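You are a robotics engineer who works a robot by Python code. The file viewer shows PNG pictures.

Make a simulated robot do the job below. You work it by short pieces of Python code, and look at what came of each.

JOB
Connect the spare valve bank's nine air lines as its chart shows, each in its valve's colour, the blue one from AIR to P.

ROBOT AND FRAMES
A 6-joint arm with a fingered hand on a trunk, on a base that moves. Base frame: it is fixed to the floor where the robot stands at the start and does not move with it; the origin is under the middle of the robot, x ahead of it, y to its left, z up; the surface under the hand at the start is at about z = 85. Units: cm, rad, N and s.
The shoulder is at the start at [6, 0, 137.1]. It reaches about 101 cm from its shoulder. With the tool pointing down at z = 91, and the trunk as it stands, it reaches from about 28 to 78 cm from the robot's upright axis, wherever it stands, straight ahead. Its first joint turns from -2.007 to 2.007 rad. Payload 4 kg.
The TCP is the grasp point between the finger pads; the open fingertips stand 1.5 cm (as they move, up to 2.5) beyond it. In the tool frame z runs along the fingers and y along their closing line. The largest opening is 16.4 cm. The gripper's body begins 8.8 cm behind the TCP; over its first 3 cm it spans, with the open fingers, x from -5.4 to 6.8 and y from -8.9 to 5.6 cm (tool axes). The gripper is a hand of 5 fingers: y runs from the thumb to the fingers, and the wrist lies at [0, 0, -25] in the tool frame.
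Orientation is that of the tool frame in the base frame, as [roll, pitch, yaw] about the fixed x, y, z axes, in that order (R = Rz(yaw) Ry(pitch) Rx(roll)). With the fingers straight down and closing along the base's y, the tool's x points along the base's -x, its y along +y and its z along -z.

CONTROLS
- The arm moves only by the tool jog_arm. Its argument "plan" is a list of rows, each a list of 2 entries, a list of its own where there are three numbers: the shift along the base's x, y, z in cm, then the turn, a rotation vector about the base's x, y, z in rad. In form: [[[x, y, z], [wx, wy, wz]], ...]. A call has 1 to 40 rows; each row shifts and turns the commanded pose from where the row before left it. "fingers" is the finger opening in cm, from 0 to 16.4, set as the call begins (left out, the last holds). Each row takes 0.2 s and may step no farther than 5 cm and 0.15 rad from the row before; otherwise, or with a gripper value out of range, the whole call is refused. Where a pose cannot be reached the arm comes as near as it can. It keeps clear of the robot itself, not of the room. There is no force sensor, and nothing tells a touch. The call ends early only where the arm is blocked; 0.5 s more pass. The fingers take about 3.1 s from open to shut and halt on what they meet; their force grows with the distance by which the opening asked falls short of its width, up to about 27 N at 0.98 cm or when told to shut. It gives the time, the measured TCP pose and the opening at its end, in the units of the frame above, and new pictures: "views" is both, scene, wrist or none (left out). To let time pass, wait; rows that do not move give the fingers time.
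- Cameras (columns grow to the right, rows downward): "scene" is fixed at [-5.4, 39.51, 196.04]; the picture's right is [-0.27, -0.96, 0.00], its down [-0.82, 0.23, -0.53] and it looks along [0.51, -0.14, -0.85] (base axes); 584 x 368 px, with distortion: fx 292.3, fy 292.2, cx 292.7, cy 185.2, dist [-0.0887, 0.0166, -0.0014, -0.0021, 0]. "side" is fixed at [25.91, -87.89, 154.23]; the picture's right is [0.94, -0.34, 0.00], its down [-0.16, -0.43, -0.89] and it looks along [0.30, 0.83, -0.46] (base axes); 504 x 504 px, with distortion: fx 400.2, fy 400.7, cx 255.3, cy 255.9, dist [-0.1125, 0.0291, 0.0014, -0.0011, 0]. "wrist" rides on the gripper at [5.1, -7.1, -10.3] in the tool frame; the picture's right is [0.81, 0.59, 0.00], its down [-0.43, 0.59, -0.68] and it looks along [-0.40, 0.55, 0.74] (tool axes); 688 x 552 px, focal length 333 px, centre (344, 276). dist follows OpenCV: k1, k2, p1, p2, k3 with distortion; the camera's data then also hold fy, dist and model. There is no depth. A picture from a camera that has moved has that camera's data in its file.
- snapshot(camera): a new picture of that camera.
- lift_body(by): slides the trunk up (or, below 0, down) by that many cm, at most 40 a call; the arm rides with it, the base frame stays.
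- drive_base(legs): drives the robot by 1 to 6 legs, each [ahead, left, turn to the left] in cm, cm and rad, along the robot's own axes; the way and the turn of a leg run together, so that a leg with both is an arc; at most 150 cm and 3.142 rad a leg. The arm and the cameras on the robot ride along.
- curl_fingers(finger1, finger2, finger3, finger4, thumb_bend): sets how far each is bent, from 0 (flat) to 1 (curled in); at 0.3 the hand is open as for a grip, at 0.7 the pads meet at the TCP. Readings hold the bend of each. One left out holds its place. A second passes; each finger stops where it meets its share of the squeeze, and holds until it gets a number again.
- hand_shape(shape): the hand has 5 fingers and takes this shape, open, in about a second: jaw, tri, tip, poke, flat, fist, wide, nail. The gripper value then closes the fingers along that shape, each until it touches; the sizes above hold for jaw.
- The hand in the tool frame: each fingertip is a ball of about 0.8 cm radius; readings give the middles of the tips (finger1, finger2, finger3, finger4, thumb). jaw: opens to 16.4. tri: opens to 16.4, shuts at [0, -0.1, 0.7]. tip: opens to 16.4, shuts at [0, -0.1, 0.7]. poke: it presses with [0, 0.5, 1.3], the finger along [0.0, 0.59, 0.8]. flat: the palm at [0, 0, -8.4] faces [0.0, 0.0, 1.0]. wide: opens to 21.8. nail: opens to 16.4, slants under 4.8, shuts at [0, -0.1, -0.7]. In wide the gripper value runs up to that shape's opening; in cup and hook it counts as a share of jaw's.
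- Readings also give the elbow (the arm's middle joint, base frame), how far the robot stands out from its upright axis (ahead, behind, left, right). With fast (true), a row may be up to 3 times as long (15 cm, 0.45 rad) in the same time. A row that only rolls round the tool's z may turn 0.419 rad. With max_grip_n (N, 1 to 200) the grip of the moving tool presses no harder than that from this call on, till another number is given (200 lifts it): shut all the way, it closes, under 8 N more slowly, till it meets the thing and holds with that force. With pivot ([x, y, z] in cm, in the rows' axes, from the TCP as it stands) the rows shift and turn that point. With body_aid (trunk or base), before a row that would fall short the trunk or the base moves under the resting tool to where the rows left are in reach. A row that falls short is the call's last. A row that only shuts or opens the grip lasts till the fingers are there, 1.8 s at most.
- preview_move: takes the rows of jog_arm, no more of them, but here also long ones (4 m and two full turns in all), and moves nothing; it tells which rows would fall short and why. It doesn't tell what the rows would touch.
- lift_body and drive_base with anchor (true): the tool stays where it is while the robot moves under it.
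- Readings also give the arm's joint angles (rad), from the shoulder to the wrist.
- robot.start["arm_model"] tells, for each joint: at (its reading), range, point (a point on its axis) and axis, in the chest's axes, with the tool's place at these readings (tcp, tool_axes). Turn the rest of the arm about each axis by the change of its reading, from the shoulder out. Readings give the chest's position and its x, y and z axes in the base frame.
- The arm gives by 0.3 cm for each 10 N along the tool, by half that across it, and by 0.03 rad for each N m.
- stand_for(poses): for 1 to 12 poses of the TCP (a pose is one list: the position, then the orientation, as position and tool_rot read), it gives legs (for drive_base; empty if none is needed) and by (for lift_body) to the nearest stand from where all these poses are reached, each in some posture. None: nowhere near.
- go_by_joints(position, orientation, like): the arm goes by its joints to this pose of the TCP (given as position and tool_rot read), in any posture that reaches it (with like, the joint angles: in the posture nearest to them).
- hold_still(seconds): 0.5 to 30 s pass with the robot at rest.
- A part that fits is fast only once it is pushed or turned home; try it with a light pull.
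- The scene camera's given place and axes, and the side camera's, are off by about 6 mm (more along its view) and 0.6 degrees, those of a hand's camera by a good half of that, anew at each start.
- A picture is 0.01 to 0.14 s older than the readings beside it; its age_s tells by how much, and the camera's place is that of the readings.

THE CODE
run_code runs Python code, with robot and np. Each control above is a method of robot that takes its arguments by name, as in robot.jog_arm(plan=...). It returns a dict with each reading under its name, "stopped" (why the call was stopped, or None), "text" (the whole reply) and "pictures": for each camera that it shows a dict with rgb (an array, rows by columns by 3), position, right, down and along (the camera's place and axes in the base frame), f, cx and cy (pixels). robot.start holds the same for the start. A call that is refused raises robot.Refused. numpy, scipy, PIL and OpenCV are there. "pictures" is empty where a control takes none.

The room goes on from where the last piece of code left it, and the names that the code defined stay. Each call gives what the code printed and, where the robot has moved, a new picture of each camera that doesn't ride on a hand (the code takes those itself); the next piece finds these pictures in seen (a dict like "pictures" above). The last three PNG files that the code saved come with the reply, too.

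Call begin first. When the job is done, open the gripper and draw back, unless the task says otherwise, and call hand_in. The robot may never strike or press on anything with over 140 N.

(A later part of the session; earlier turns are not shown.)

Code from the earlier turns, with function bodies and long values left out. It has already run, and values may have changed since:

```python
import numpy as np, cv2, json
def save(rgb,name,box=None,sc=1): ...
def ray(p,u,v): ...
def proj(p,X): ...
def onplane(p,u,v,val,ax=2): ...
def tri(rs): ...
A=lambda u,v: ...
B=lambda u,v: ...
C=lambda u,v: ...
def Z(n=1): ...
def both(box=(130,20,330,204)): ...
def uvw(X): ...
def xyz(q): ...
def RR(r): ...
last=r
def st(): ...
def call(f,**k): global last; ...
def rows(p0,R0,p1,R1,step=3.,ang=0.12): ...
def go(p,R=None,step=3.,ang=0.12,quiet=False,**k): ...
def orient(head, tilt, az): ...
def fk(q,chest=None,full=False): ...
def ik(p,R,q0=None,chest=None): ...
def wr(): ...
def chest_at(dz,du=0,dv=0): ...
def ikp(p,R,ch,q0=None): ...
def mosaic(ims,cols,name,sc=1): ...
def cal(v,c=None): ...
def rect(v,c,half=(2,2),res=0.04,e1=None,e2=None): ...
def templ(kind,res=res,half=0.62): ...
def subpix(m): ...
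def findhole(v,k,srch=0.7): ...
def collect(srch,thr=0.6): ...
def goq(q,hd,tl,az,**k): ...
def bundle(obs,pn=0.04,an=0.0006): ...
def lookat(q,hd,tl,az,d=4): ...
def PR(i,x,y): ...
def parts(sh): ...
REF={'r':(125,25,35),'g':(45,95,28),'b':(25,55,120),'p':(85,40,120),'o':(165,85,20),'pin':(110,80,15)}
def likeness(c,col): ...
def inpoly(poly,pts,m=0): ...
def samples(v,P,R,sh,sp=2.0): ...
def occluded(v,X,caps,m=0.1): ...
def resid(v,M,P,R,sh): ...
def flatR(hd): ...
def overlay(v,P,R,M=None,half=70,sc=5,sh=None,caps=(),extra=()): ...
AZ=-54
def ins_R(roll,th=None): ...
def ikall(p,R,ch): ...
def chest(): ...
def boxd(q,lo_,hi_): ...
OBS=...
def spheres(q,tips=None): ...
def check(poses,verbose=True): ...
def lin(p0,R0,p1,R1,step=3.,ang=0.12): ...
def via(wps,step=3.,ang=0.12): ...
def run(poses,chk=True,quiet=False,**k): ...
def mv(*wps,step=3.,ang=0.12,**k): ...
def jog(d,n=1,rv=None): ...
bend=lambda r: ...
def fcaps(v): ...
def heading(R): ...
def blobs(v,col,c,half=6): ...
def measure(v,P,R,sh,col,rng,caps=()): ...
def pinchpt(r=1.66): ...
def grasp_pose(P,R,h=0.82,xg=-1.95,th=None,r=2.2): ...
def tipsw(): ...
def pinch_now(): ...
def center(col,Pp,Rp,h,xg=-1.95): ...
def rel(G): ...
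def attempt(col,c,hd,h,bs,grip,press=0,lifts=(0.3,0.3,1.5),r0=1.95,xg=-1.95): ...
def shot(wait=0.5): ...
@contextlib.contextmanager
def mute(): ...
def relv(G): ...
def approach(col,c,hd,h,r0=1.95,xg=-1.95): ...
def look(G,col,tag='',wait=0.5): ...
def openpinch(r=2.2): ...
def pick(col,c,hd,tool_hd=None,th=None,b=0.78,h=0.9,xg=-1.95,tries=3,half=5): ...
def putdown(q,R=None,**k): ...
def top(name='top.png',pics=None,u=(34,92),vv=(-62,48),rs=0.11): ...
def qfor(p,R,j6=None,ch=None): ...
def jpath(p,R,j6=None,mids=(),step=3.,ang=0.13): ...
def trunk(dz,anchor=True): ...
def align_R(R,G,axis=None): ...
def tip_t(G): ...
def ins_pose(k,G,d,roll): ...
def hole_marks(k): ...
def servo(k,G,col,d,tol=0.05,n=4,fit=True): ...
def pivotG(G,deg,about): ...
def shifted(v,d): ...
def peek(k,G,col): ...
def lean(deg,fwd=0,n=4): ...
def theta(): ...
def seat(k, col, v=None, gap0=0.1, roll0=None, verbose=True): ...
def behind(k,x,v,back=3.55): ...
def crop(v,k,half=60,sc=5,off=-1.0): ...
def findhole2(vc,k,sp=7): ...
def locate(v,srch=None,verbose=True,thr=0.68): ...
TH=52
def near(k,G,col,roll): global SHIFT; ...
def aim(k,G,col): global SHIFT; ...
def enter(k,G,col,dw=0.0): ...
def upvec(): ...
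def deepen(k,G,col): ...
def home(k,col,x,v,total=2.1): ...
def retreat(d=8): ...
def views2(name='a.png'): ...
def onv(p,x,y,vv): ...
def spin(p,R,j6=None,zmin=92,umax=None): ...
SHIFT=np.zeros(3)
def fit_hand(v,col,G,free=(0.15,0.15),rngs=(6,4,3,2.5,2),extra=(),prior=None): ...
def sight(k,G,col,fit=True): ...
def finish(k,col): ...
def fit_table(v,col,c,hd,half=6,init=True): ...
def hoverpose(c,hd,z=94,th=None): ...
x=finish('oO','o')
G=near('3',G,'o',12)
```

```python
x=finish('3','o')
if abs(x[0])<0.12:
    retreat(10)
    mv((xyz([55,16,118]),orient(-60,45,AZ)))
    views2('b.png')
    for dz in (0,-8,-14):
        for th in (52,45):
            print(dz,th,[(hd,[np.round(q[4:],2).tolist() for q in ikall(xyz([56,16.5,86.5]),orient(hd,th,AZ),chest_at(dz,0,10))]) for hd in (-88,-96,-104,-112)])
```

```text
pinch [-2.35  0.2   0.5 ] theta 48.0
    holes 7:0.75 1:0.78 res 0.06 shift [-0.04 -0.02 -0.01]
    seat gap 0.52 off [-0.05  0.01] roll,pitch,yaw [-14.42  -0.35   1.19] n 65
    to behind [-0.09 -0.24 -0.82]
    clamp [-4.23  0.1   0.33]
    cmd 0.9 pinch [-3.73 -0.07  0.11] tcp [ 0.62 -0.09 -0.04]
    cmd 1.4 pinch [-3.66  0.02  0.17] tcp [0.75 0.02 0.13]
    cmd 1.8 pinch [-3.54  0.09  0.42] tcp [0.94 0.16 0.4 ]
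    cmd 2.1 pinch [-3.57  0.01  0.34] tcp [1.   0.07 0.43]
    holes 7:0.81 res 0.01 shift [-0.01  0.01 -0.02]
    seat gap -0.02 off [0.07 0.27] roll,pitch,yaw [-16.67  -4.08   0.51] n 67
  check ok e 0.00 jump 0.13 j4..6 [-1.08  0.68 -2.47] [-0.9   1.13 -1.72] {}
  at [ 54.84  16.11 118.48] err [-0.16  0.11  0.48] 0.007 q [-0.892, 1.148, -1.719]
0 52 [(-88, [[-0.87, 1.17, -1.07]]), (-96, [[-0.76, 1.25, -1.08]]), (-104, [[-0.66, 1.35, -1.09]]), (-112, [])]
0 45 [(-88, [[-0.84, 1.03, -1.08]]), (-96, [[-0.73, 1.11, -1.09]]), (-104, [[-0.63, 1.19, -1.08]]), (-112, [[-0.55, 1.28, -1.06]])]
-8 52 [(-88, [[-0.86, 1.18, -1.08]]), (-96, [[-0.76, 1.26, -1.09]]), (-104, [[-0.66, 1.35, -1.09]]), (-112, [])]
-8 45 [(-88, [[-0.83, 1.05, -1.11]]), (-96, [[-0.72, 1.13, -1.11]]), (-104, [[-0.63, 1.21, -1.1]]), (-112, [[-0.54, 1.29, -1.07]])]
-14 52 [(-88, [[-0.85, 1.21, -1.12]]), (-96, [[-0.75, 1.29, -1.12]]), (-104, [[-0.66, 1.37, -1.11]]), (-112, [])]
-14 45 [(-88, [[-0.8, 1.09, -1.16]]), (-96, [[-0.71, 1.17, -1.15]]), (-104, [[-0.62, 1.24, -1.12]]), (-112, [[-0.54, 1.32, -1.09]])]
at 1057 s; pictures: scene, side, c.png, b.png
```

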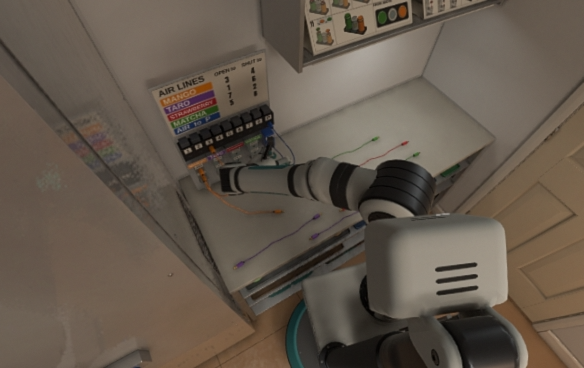

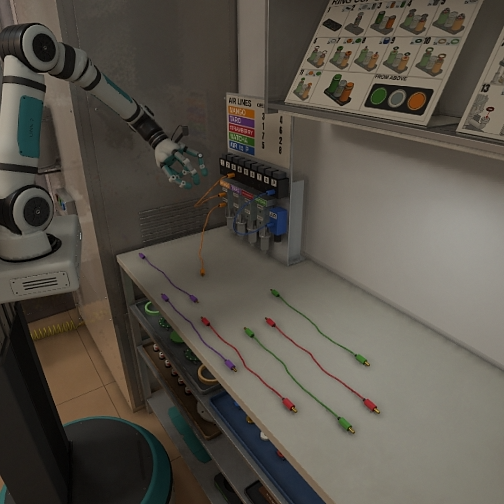

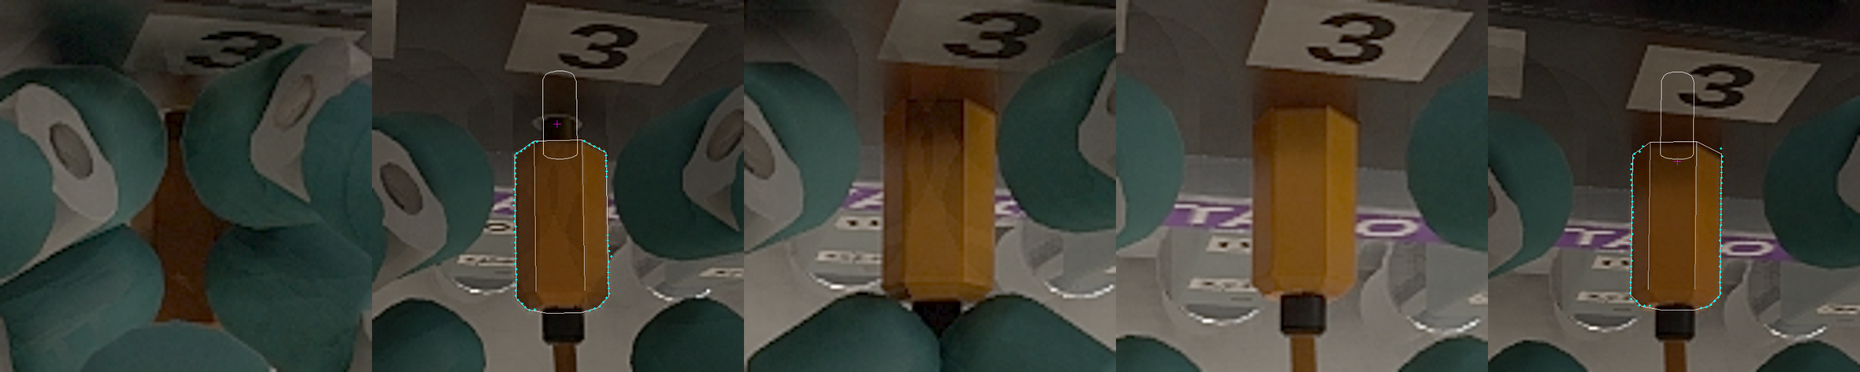

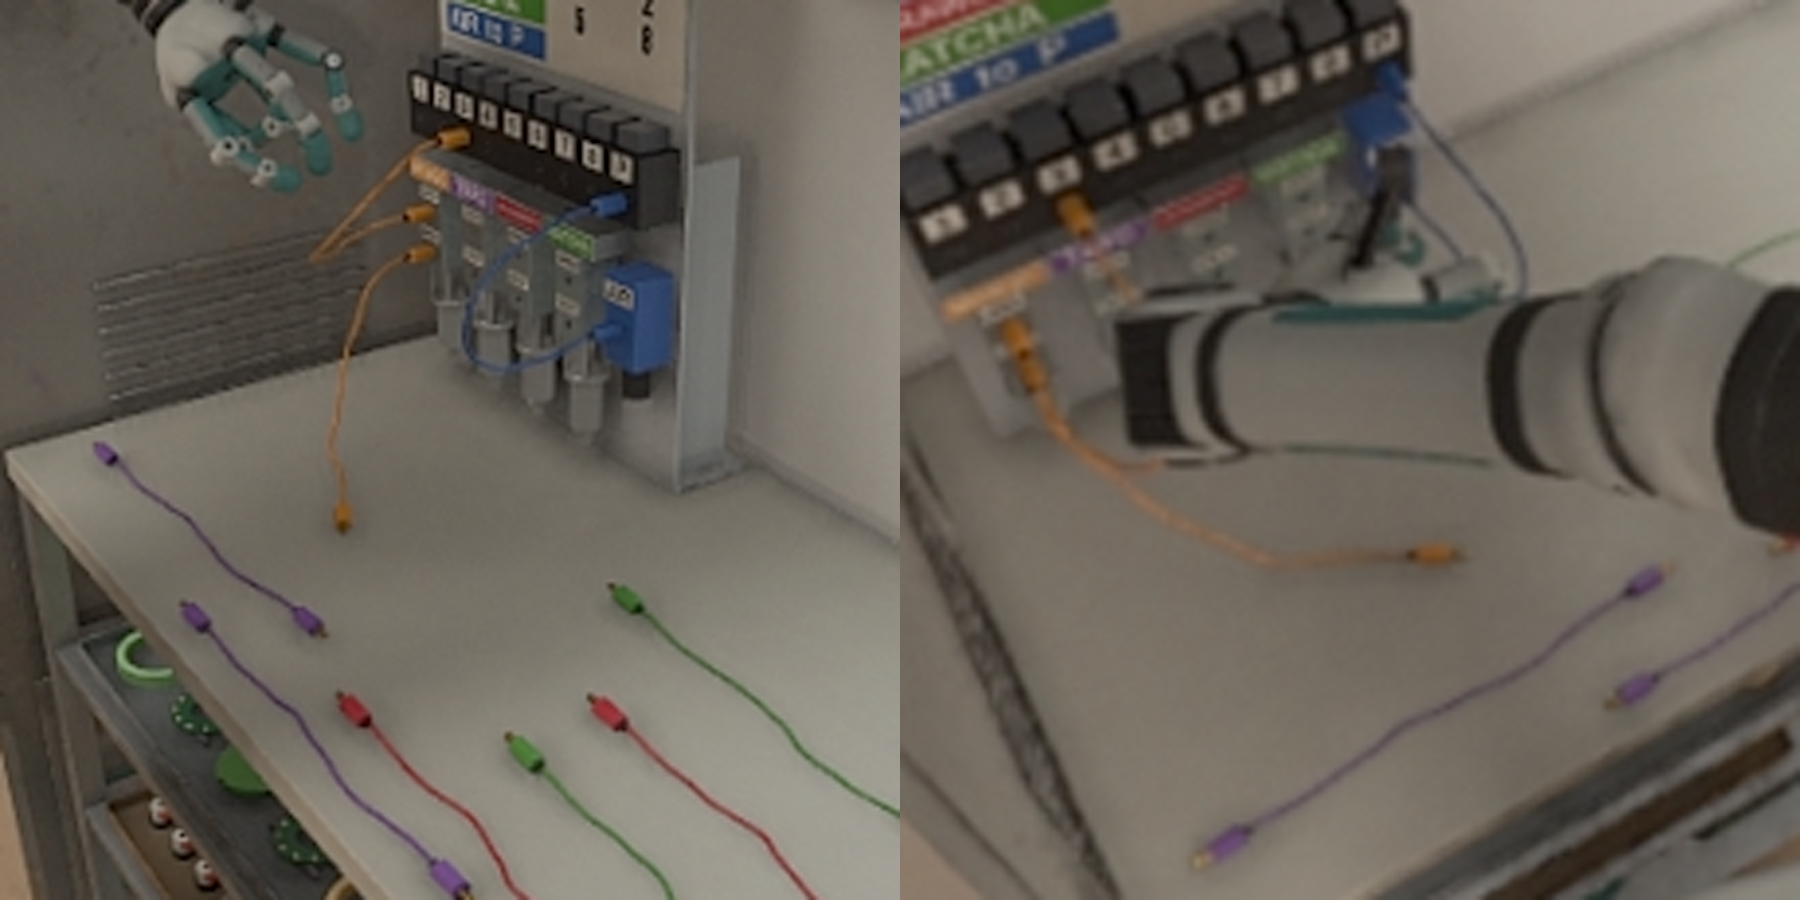

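```python
def pick(col,c,hd,tool_hd=None,th=None,b=0.78,h=0.88,xg=-1.97,tries=3,half=4):
    th=th or TH
    for t in range(tries):
        call('curl_fingers',finger2=bend(2.3),finger4=bend(2.3),finger1=bend(4),thumb_bend=bend(4))
        v=shot();Pp,Rp,im0=fit_table(v,col,c,hd,half)
        save(im0,'pick0.png')
        hd=heading(Rp);thd=hd if tool_hd is None else tool_hd;Rt=orient(thd,th,AZ)
        mis=abs((hd-thd+180)%360-180);r0=1.85/np.cos(np.radians(min(mis,35)));call('curl_fingers',finger2=bend(r0),finger4=bend(r0))
        tgt=Pp+Rp[:,0]*(xg-0.08);tgt[2]=85+2.4
        mv((tgt-Rt@pinchpt(2.0),Rt),step=2,ang=0.08,quiet=True)
        with mute():
            for hh in (1.7,h+.2,h):
                Pp,Rp,im,d=center(col,Pp,Rp,hh,xg)
                if np.linalg.norm(d[:2])>1.2: raise RuntimeError('plug moved '+str(d))
                jog(d,2)
            v=shot();Pp,Rp,im=fit_table(v,col,uvw(Pp-1.33*Rp[:,0]),heading(Rp),init=False)
        G=(v['R'].T@(Pp-v['P']),v['R'].T@Rp);c=uvw(Pp-1.33*Rp[:,0])[:2]
        print('    open',relv(G),'mismatch %.0f'%mis)
        call('curl_fingers',finger2=b,finger4=b)
        if mis>12:
            Rq=orient(thd,90,0);Rq=flatR(thd+(heading(Rp)-thd)*0.15);pin_=Pp+Rp[:,0]*xg;G=(v['R'].T@(pin_-Rq[:,0]*xg-v['P']),v['R'].T@Rq)
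        G,im,v=look(G,col,'closed',1.0)
        jog([0,0,1.8],2);G,im2,v=look(G,col,'lifted')
        rv=relv(G)
        mosaic([im0,im,im2],3,'pick0.png',0.5)
        if rv[2]<1.1 and 0.9<rv[1]<1.4 and (v['P']+v['R']@G[0])[2]>86.8 and -2.3<rv[0]<-1.65: return G
        print('  pick failed')
        if (v['P']+v['R']@G[0])[2]>86.3: jog([0,0,-1.2],2)
        openpinch();jog([0,0,2],2);hd=heading(v['R']@G[1]);mv(hoverpose(c,thd),quiet=True)
    raise RuntimeError('no grip')
trunk(-10)
mv(hoverpose([55,15],-85,102),hoverpose([56,16],-92,95))
G=pick('o',[56,16],-118,tool_hd=-92)
mv((xyz([59,18,98]),orient(-80,TH,AZ)),(xyz([64,21,110]),orient(-40,TH,AZ)),step=1.5,ang=0.08);G,im,v=look(G,'o','up')
def near(k,G,col,roll,d1=6,off=(0,0)):
    global SHIFT
    p,R=ins_pose(k,G,d1,roll);mv((p+xyz([0,off[0],off[1]]),R),step=1.5,ang=0.08)
    G,e,im1,v=sight(k,G,col)
    call('curl_fingers',finger1=bend(2.9),thumb_bend=bend(2.9))
    p,R=ins_pose(k,G,3,roll);mv((p-v['shift'],R),step=1.2,ang=0.08)
    G,e,im2,v=sight(k,G,col)
    a=uvw(v['R']@G[1][:,0])
    if np.degrees(np.hypot(a[1],a[2]))>2.5:
        p,R=ins_pose(k,G,3,roll);mv((p-v['shift'],R),step=1.2,ang=0.08,quiet=True);G,e,im2,v=sight(k,G,col)
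    if v['nh']: SHIFT=v['shift']
    mosaic([cv2.resize(im1,(552,552)),cv2.resize(im2,(552,552)),v['rgb']],3,'a.png')
    return G
G=near('4',G,'o',8,off=(-1.5,0.5))
views2('c.png')
```

```text
check ok e 0.00 jump 0.10 j4..6 [-0.93  1.12 -1.54] [-0.76  1.31 -1.16] {('wall', 'wrist'): 2.1}
  at [56.12 18.59 95.18] err [ 0.03 -0.2   0.18] 0.007 q [-0.763, 1.299, -1.155]
  plug [  55.42   14.82 -118.75   85.73] n 76 good 76 tip 16
    open [-2.1   1.76  0.15  0.21] mismatch 27
    closed along,side,above,pitch [-2.16  1.03  0.59  1.  ] plug z 85.91 tip h [1.42 1.61] 0.7 0.7
    lifted along,side,above,pitch [-2.15  1.03  0.75  3.7 ] plug z 87.68 tip h [3.18 3.37] 0.7 0.7
  check ok e 0.00 jump 0.05 j4..6 [-1.35  0.86 -1.49] [-0.81  1.24 -1.13] {}
  at [ 63.73  20.97 110.03] err [-0.27 -0.03  0.03] 0.011 q [-1.344, 0.864, -1.482]
    up along,side,above,pitch [-2.1   1.03  0.71  8.67] plug z 109.28 tip h [24.6  24.81] 0.7 0.71
  check ok e 0.00 jump 0.16 j4..6 [-1.45  0.33 -2.35] [-1.27  0.82 -1.53] {}
  at [ 69.18  25.05 114.26] err [ 0.06  0.05 -0.07] 0.009 q [-1.288, 0.333, -2.346]
    holes 8:0.80 7:0.87 6:0.81 5:0.81 4:0.80 2:0.84 rO:0.88 pO:0.88 res 0.50 shift [-0.08  0.   -0.06]
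    tip-hole [-6.04 -1.32  0.44] yaw 0.7 pitch 1.4 grip [-2.08  1.03  0.7   9.97] tip_t [ 1.31 -1.48  3.17] | free [ 0.71 10.18] [ 1.31 -1.48  3.16]
  check ok e 0.00 jump 0.07 j4..6 [-1.22  0.34 -2.54] [-1.08  0.36 -2.41] {}
  at [ 72.17  26.47 114.  ] err [-0.05 -0.02  0.12] 0.007 q [-1.103, 0.37, -2.52]
    holes 8:0.81 7:0.80 6:0.81 5:0.87 4:0.85 2:0.82 1:0.87 res 0.23 shift [-0.01  0.02 -0.11]
    tip-hole [-2.93  0.11  0.05] yaw 0.3 pitch -0.0 grip [-2.08  1.04  0.68  9.67] tip_t [ 1.29 -1.49  3.16] | free [0.58 8.74] [ 1.3  -1.5   3.11]
at 1082 s; pictures: scene, side, pick0.png, a.png, c.png
```

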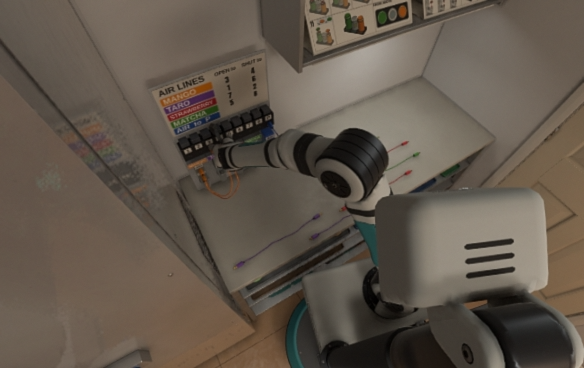

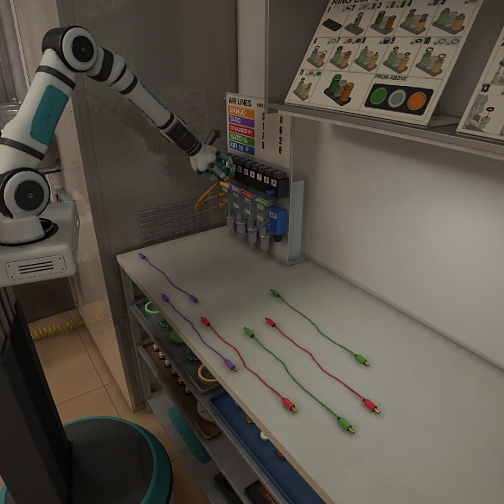

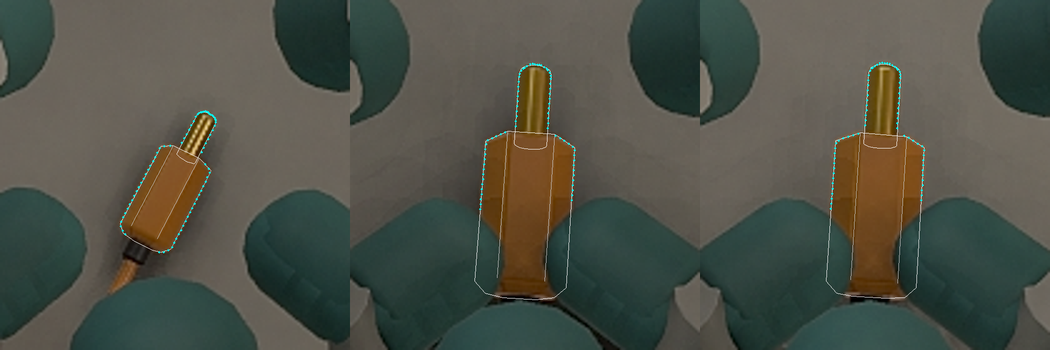

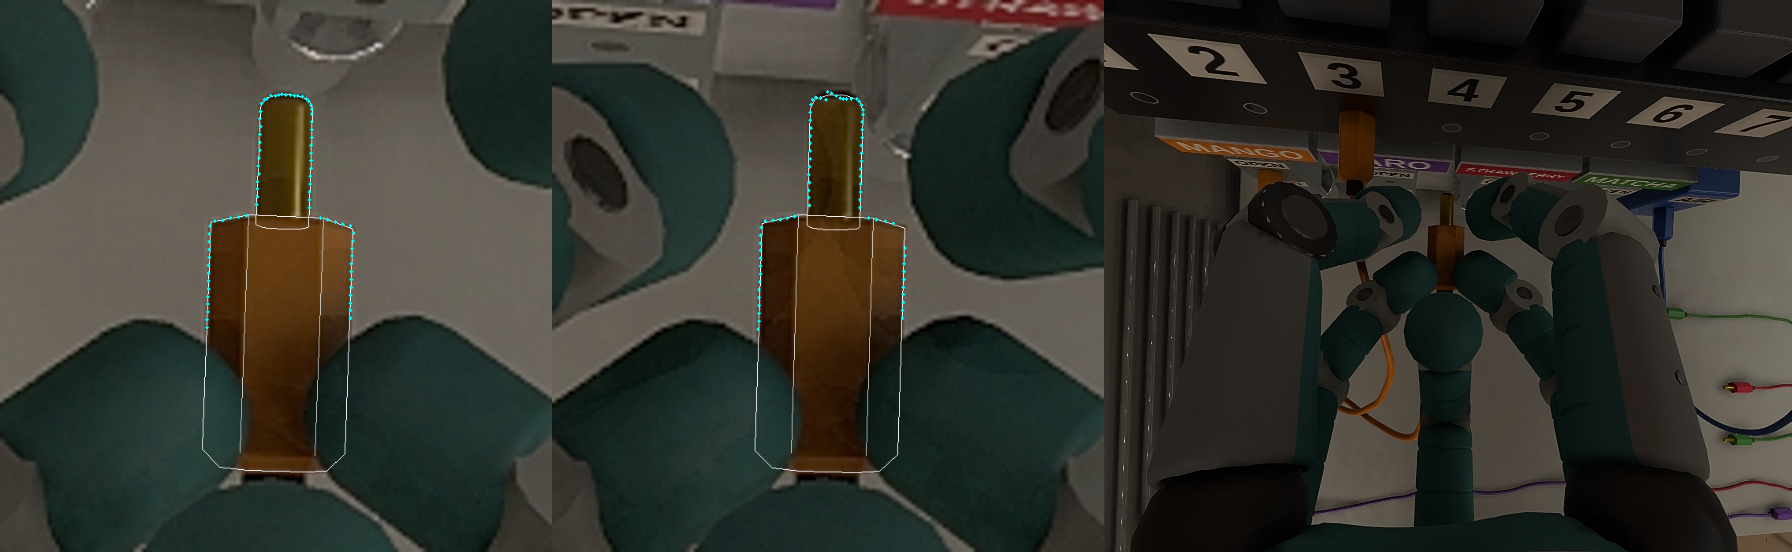

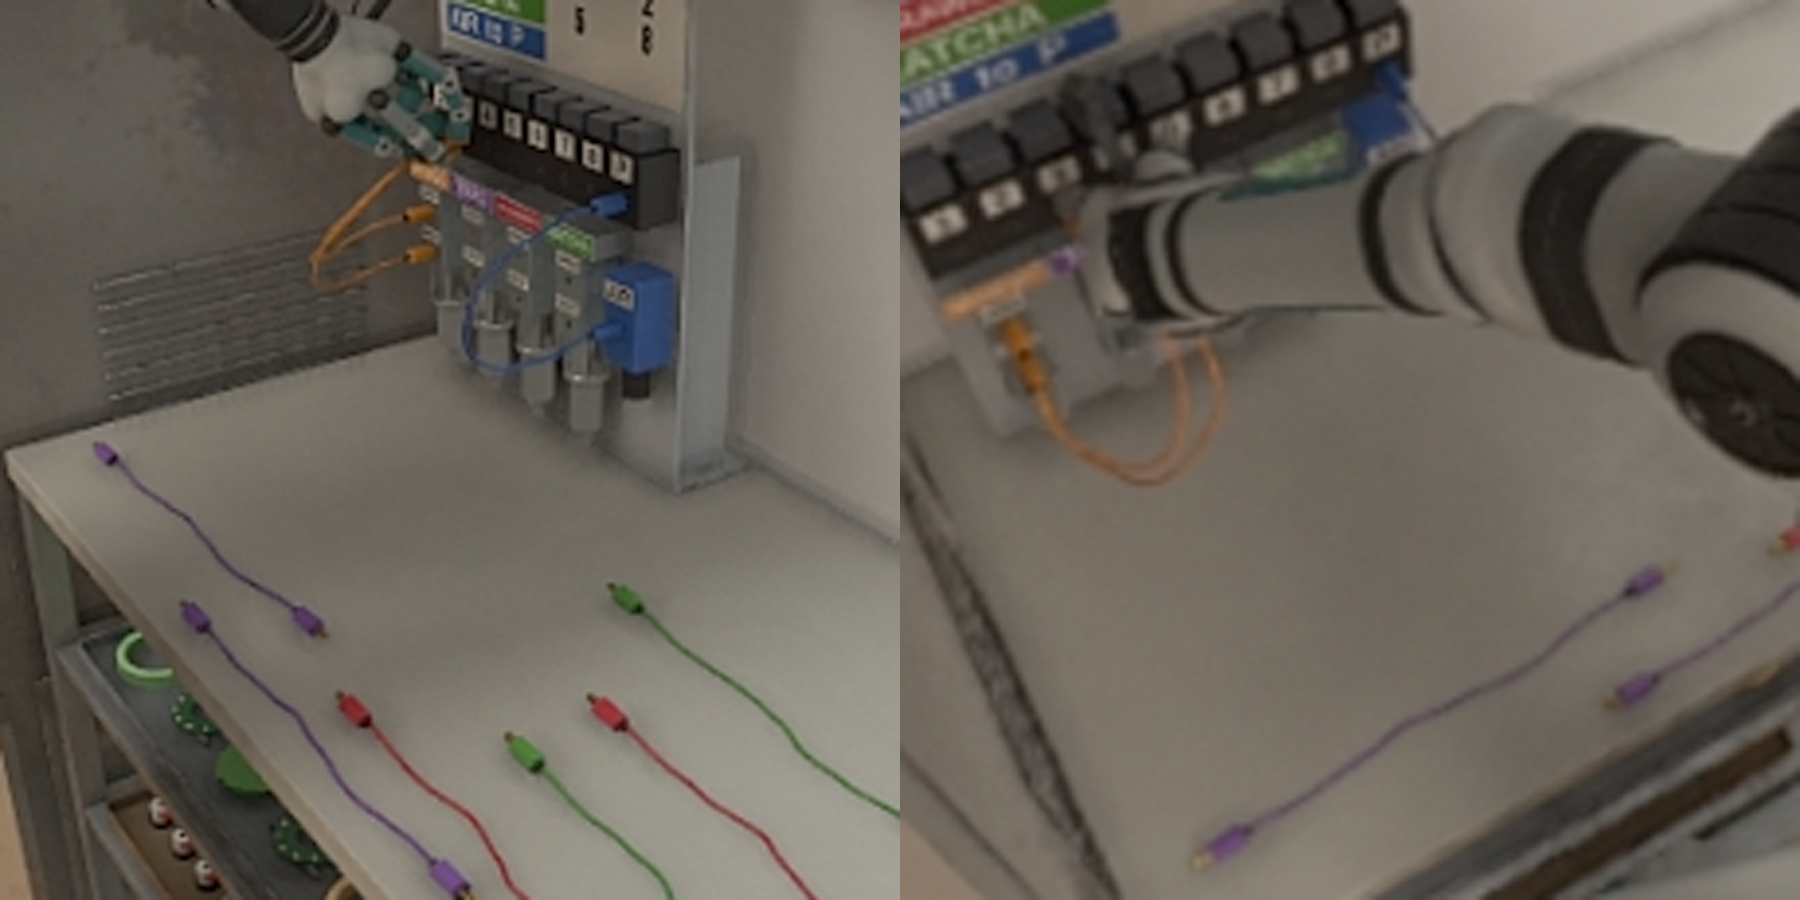

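```python
e=enter('4',G,'o')
print(e)
import inspect
```

```text
tip-hole [-2.99  0.08 -0.01] holes 6 shift [-0.02  0.05 -0.06]
    tip-hole [-1.26  0.06  0.07] holes 5 shift [ 0.01 -0.02  0.01]
    tip-hole [-0.61 -0.1  -0.05] holes 4 shift [-0.09 -0.08 -0.02]
    tip-hole [-0.6  -0.   -0.03] holes 4 shift [ 0.   -0.04 -0.07]
    tip-hole [ 0.38  0.05 -0.07] holes 3 shift [-0.04  0.01 -0.06]
    tips [0.82, 0.92, 0.42] [-1.06, -0.4, 0.25] theta 41.6
[ 0.38  0.05 -0.07]
at 1089 s; pictures: scene, side, a.png
```

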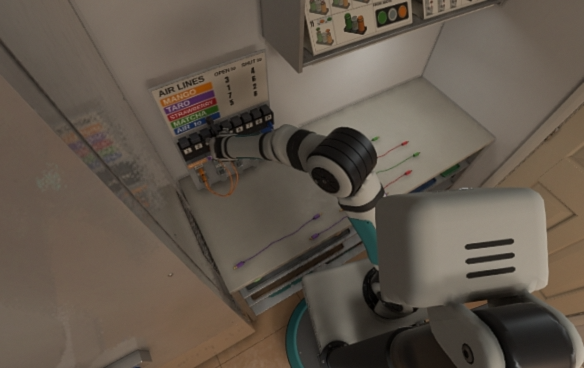

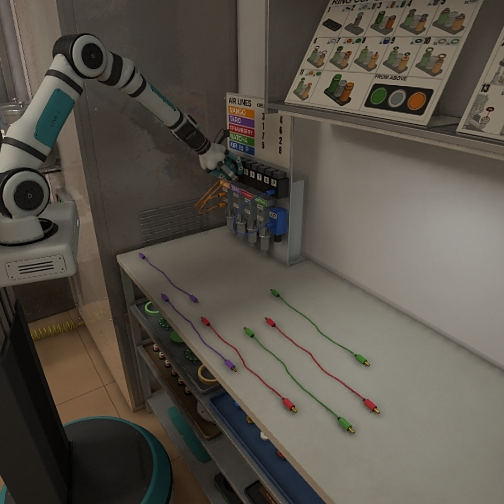

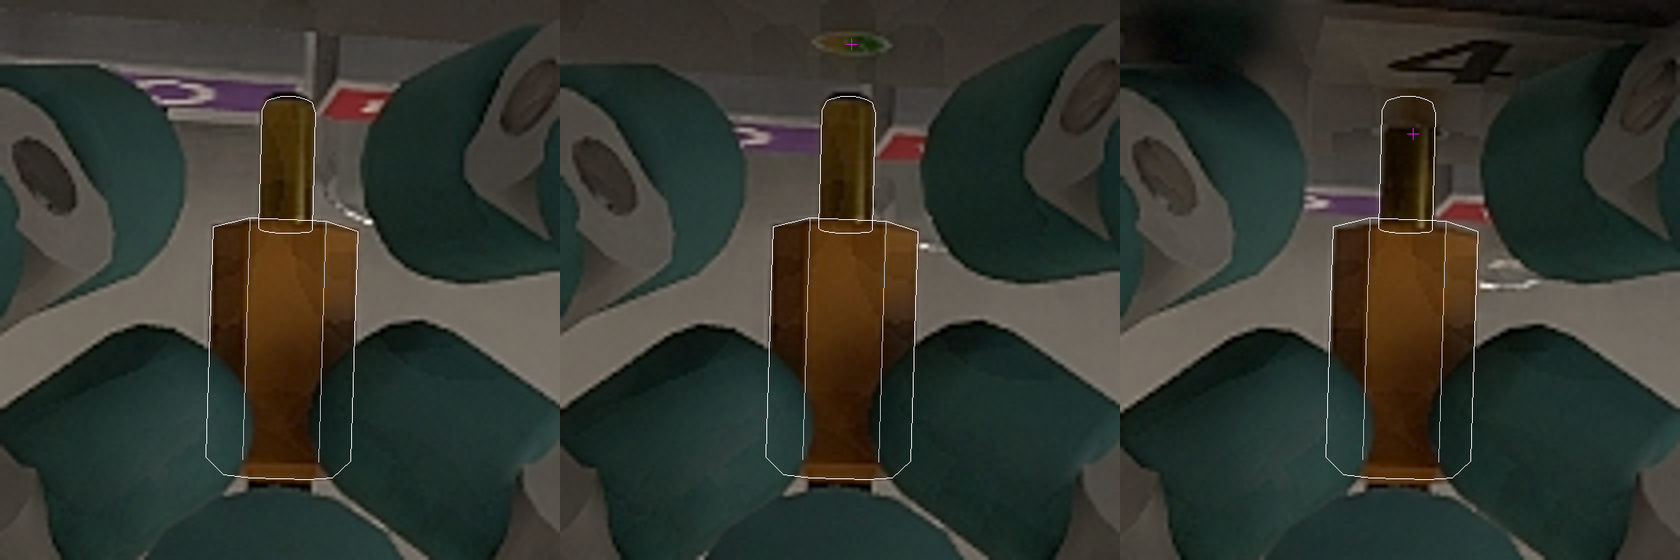

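```python
x=finish('4','o')
print(x)
```

```text
pinch [-2.54  0.08  0.56] theta 48.1
    holes 8:0.72 7:0.71 2:0.81 1:0.79 res 0.12 shift [-0.02 -0.01 -0.07]
    seat gap 0.56 off [-0.03 -0.02] roll,pitch,yaw [-7.19 -2.15 -0.32] n 64
    to behind [-0.05 -0.17 -0.69]
    clamp [-4.25  0.06  0.45]
    cmd 0.9 pinch [-3.93 -0.04  0.21] tcp [ 0.48 -0.01 -0.02]
    cmd 1.4 pinch [-3.42  0.12  0.34] tcp [ 0.97  0.05 -0.01]
    cmd 1.8 pinch [-3.5  -0.08  0.36] tcp [ 0.95 -0.06  0.15]
    cmd 2.1 pinch [-3.45  0.05  0.38] tcp [1.07 0.08 0.2 ]
    holes 8:0.76 1:0.82 res 0.07 shift [ 0.01 -0.02 -0.08]
    seat gap -0.03 off [0.02 0.09] roll,pitch,yaw [-7.26 -2.13 -0.07] n 64
[-0.03  0.02  0.09 -0.13 -0.04 -0.  ]
at 1110 s; pictures: scene, side, c.png
```

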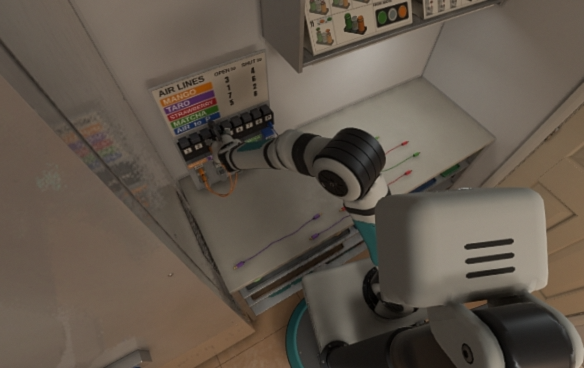

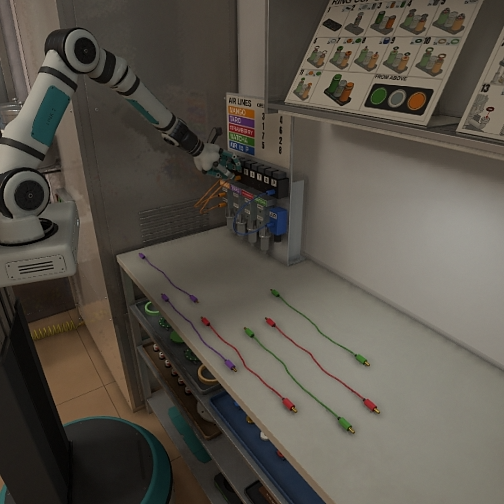

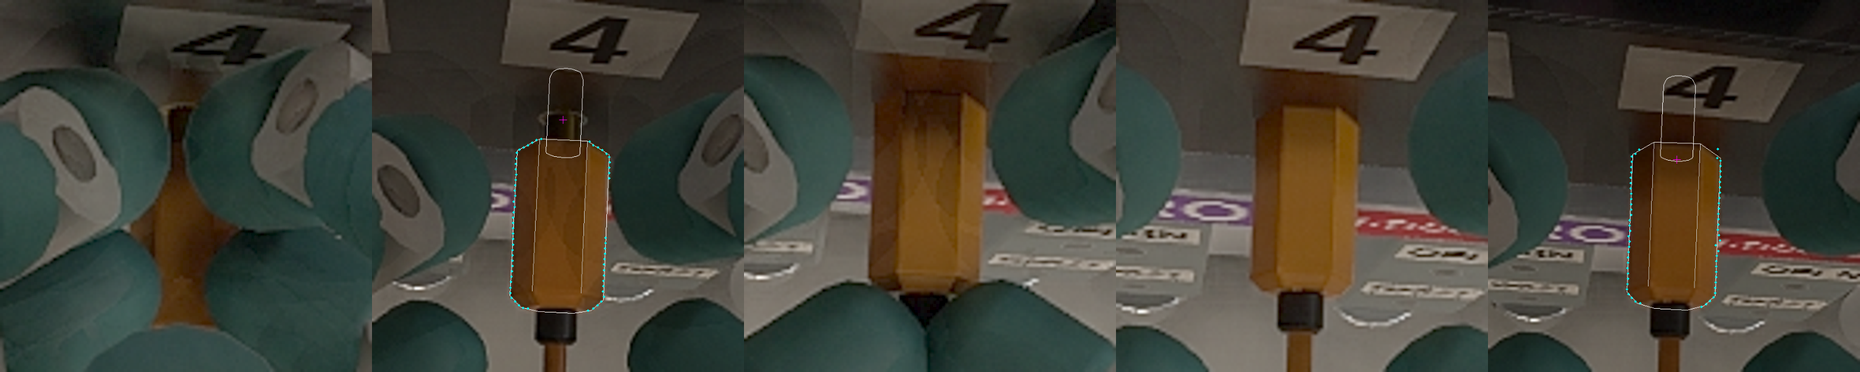

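```python
retreat(10)
p,R=st();print(uvw(p),last['joint angles'],last['chest position'])
mv((xyz([54,24,121]),None),step=2)
v=shot();save(v['rgb'],'b.png')
views2('a.png');top()
print(REF)
```

```text
[ 69.88  27.54 122.88] [-0.696, 0.304, 0.0, 1.876, -1.14, 0.417, -2.494] [-2.46, 9.82, 126.92]
  check ok e 0.00 jump 0.06 j4..6 [-1.42  0.41 -2.44] [-1.18  0.45 -2.12] {}
  at [ 53.95  24.01 120.84] err [-0.05  0.01 -0.16] 0.003 q [-1.431, 0.454, -2.101]
{'r': (130, 38, 44), 'g': (55, 88, 44), 'b': (25, 55, 120), 'p': (85, 55, 108), 'o': (160, 92, 30), 'pin': (110, 80, 15)}
at 1115 s; pictures: scene, side, b.png, a.png, top.png
```

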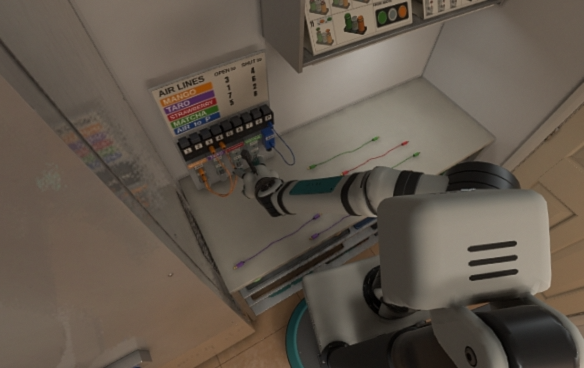

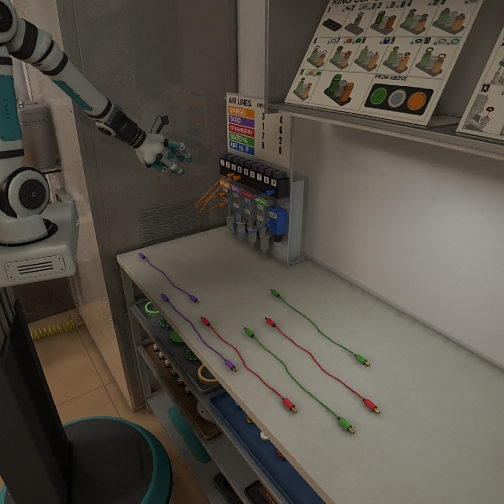

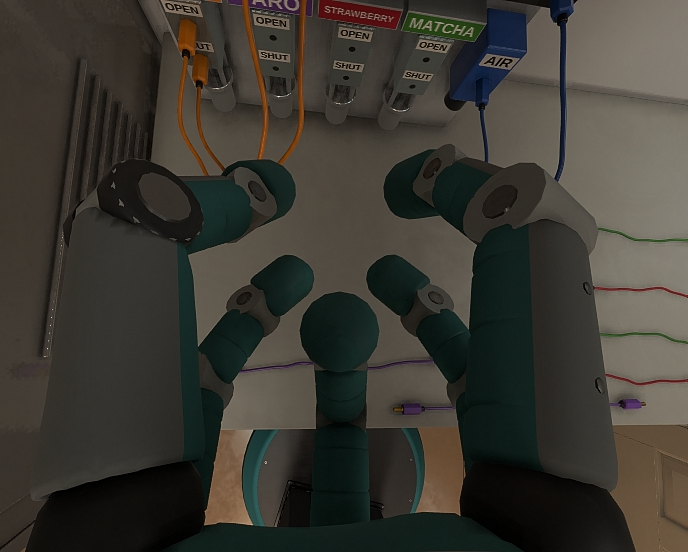

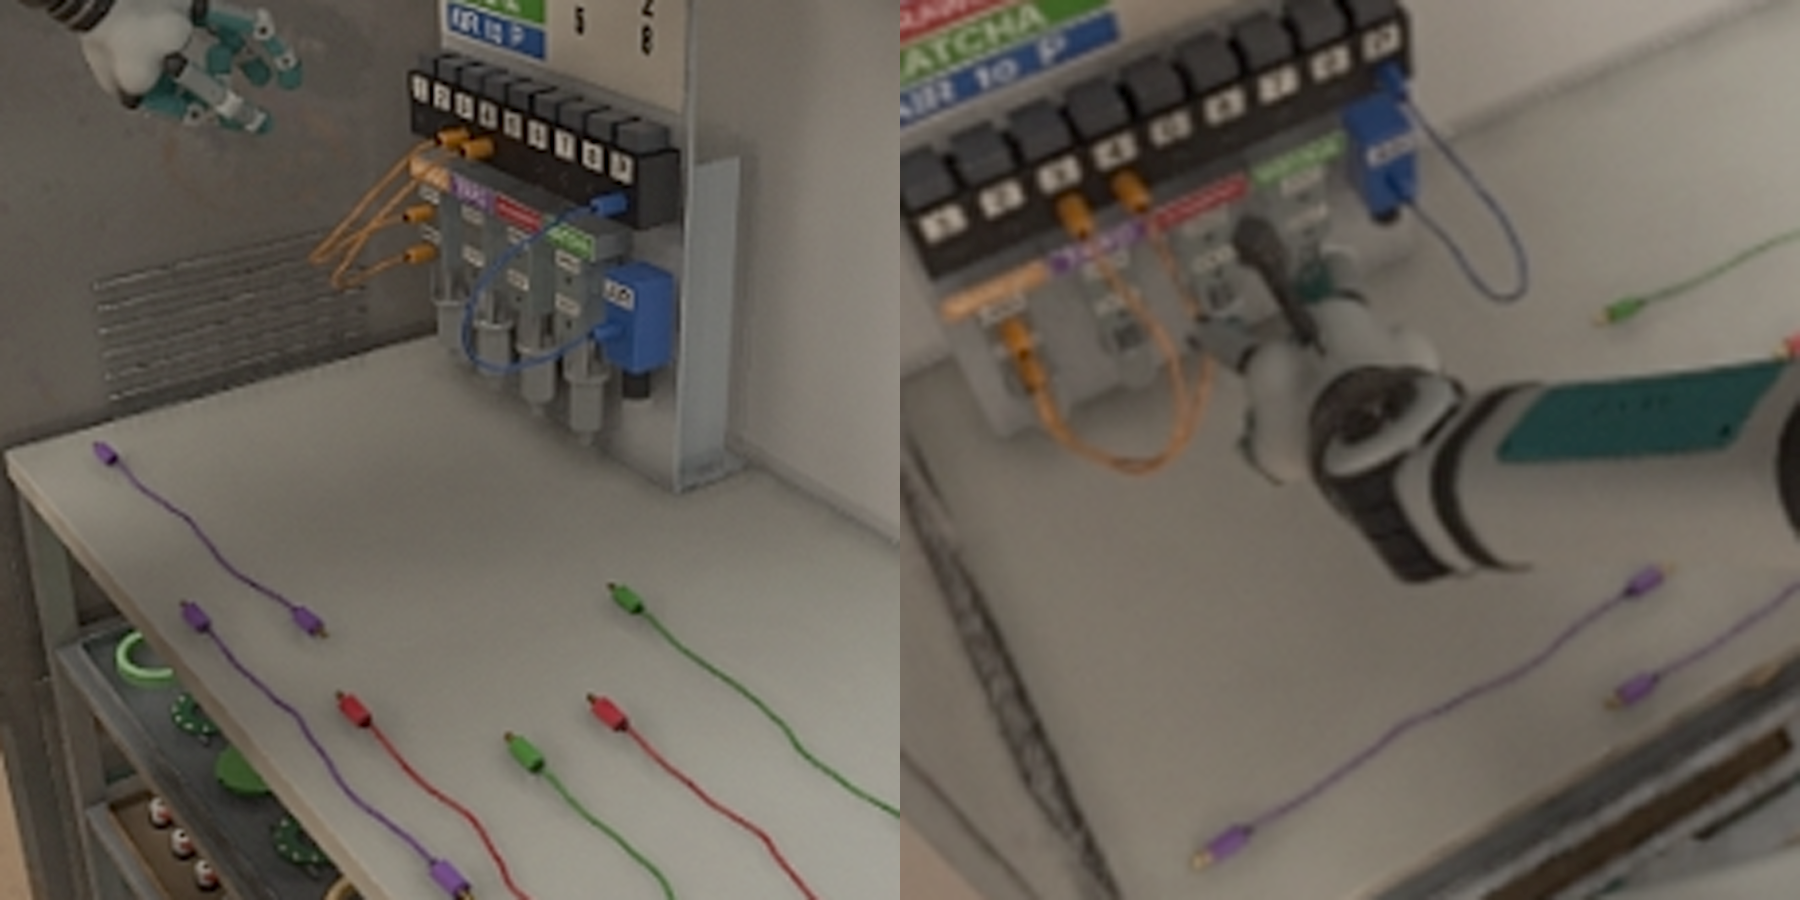

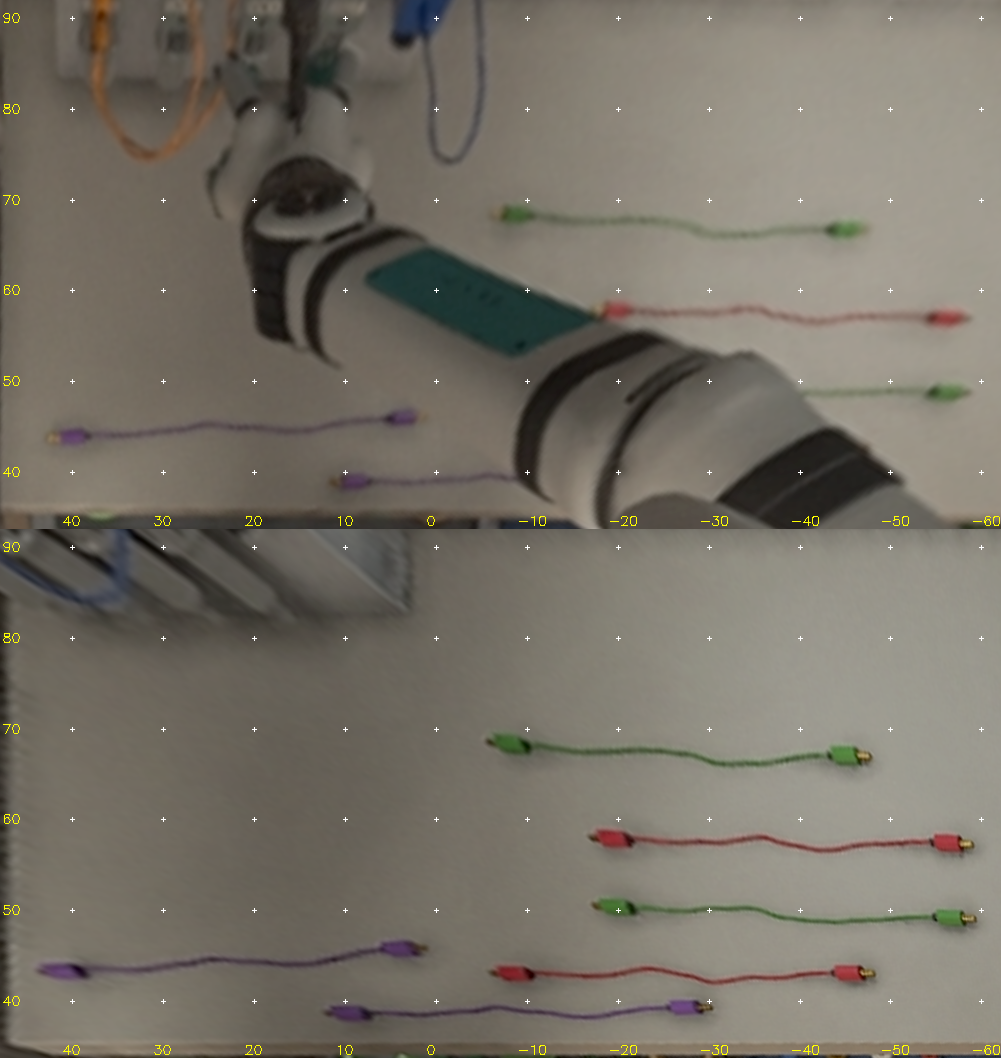

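```python
for dz in (-10,-20,-30):
    print(dz,'pick',[np.round(q,2) for q in ikall(*hoverpose((43.7,40),90,87),chest_at(dz,0,10))])
    print(dz,'drag',[np.round(q,2) for q in ikall(xyz([55,40,111]),orient(75,52,AZ),chest_at(dz,0,10))])
for dz in (-35,-45,-55):
  for roll in (-50,-65):
    print(dz,roll,[np.round(q,2) for q in ikall(xyz([70,26,99.5]),ins_R(roll),chest_at(dz,0,10))],[np.round(q,2) for q in ikall(xyz([76,29.3,99.5]),ins_R(roll),chest_at(dz,0,10))])
print([j['range'] for j in robot.start['arm_model']['joints']] if 'joints' in robot.start['arm_model'] else robot.start['arm_model'])
print(OBS)
```

```text
-10 pick [array([-0.54,  1.02,  0.  ,  2.04,  1.78,  0.89, -0.52])]
-10 drag [array([-0.55,  0.46,  0.  ,  2.06,  1.53,  0.74,  0.2 ])]
-20 pick [array([-0.54,  0.73,  0.  ,  2.18,  1.66,  0.87, -0.34])]
-20 drag [array([-0.55,  0.26,  0.  ,  2.03,  1.29,  0.78,  0.53])]
-30 pick [array([-0.54,  0.44,  0.  ,  2.26,  1.48,  0.87, -0.06])]
-30 drag [array([-0.55,  0.12,  0.  ,  1.93,  1.08,  0.87,  0.83])]
-35 -50 [array([-0.4 ,  0.28,  0.  ,  2.07,  2.27,  0.5 ,  0.99])] [array([-0.45,  0.42,  0.  ,  1.86,  2.24,  0.43,  1.07])]
-35 -65 [array([-0.35,  0.34,  0.  ,  2.1 ,  2.32,  0.74,  1.11])] [array([-0.4 ,  0.47,  0.  ,  1.88,  2.33,  0.66,  1.16])]
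-45 -50 [array([-0.4 ,  0.12,  0.  ,  1.99,  1.81,  0.39,  1.5 ])] [array([-0.45,  0.29,  0.  ,  1.77,  1.73,  0.34,  1.62])]
-45 -65 [array([-0.35,  0.16,  0.  ,  2.03,  2.07,  0.6 ,  1.42])] [array([-0.4 ,  0.32,  0.  ,  1.82,  2.06,  0.53,  1.47])]
-55 -50 [array([-0.4 ,  0.03,  0.  ,  1.83,  1.21,  0.4 ,  2.15])] [array([-0.45,  0.21,  0.  ,  1.61,  1.1 ,  0.37,  2.29])]
-55 -65 [array([-0.35,  0.05,  0.  ,  1.9 ,  1.69,  0.52,  1.87])] [array([-0.4 ,  0.22,  0.  ,  1.69,  1.65,  0.46,  1.93])]
{'at': [0.51191, 0.03491, 0.0, 1.84307, -0.00157, 1.26292, -2.08131], 'range': [[-1.95477, 1.95477], [-0.31416, 2.70526], [0.0, 0.0], [0.03491, 2.56563], [-2.86234, 2.86234], [-1.41372, 1.41372], [-3.00197, 3.00197]], 'point': [[5.9, -0.03, -9.96], [5.9, -0.03, 0.04], [6.21, -0.21, 10.61], [10.33, -2.55, 35.16], [22.11, -9.16, 34.97], [44.96, -22.0, 26.67], [44.97, -22.0, 19.67]], 'axis': [[0.0008, 0.0002, -1.0], [0.4898, 0.8718, 0.0006], [0.0, 0.0, 0.0], [0.4898, 0.8718, 0.0006], [0.8313, -0.4668, -0.3018], [0.4894, 0.8721, -0.0009], [0.0006, -0.0014, -1.0]], 'slides': [False, False, False, False, False, False, False], 'tcp': [44.98, -22.03, 1.67], 'tool_axes': [[-1.0, 0.0009, -0.0006], [0.0009, 1.0, -0.0014], [0.0006, -0.0014, -1.0]]}
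{'table': ([35, -80, 60], [100, 48, 85]), 'panel': ([78.7, 3.5, 85], [100, 41.5, 119]), 'chart': ([84, 3.5, 85], [100, 41.5, 142]), 'wall': ([-20, 47.4, 0], [100, 100, 220]), 'shelf': ([68, -90, 138], [100, 0, 200]), 'back': ([92, -90, 0], [120, 60, 220])}
at 1115 s; pictures: none, as the robot has not moved
```

```python
trunk(-20)
c=(43.7,40)
mv((xyz([50,26,110]),None),step=2.5)
spin(*hoverpose(c,90,102),0.0)
mv(hoverpose(c,90))
G=pick('p',c,90)
```

```text
check ok e 0.00 jump 0.14 j4..6 [-1.45  0.52 -2.53] [-1.04  0.54 -1.99] {}
  at [ 49.78  26.04 109.89] err [-0.22  0.04 -0.11] 0.002 q [-1.457, 0.531, -1.979]
  check ok e 0.00 jump 0.12 j4..6 [-1.34  0.56 -1.96] [1.33 1.07 0.07] {}
  at [ 43.68  35.98 102.  ] err [-0.02  0.18  0.  ] 0.001 q [1.337, 0.918, 0.068]
  check ok e 0.00 jump 0.08 j4..6 [ 1.4   0.87 -0.17] [ 1.52  0.9  -0.01] {}
  at [43.68 37.1  94.03] err [-0.02 -0.3   0.03] 0.001 q [1.517, 0.878, -0.173]
  plug [43.28 40.84 94.03 85.71] n 78 good 75 tip 16
    open [-2.06  1.74  0.09  0.03] mismatch 0
    closed along,side,above,pitch [-1.87  1.    0.32  5.52] plug z 86.31 tip h [1.44 1.52] 0.7 0.7
    lifted along,side,above,pitch [-1.97  0.95  0.64  8.19] plug z 87.85 tip h [3.3  3.28] 0.7 0.7
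at 1140 s; pictures: scene, side, pick0.png
```

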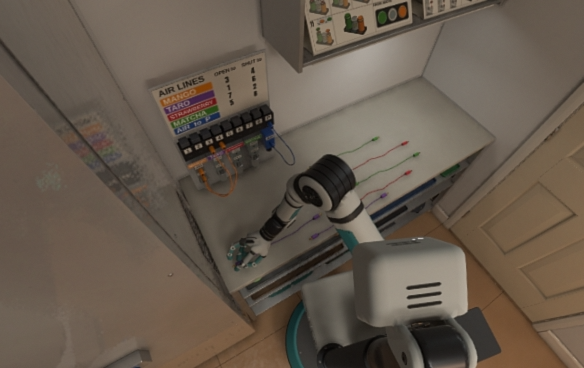

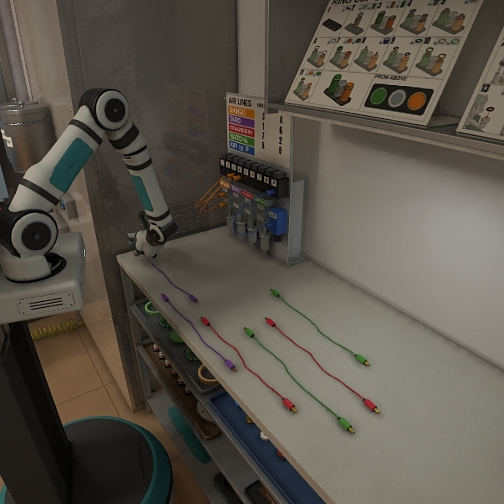

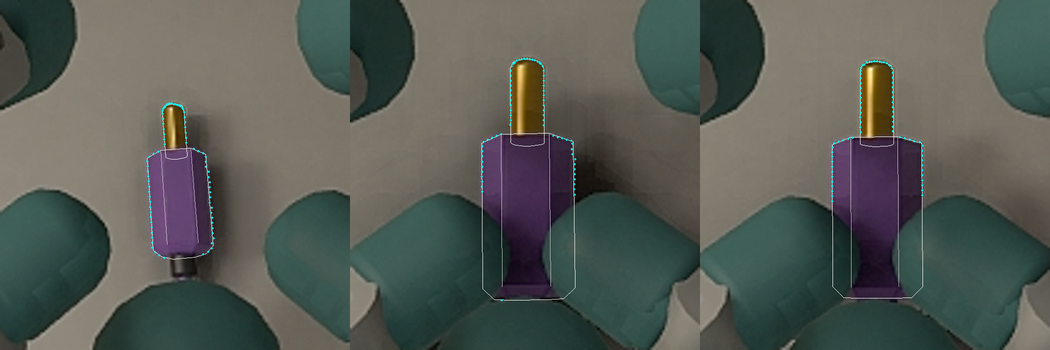

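```python
mv((xyz([50,38,99]),orient(80,TH,AZ)),(xyz([57,38,110]),orient(72,TH,AZ)),step=1.5)
G,im,v=look(G,'p','dragged');top()
```

```text
check ok e 0.00 jump 0.05 j4..6 [ 1.32  0.77 -0.23] [1.54 0.88 0.49] {}
  at [ 57.23  38.   109.86] err [ 0.23 -0.   -0.14] 0.004 q [1.319, 0.77, 0.492]
    dragged along,side,above,pitch [-1.91  0.95  0.57 12.07] plug z 109.23 tip h [24.46 24.42] 0.7 0.7
at 1145 s; pictures: scene, side, top.png
```

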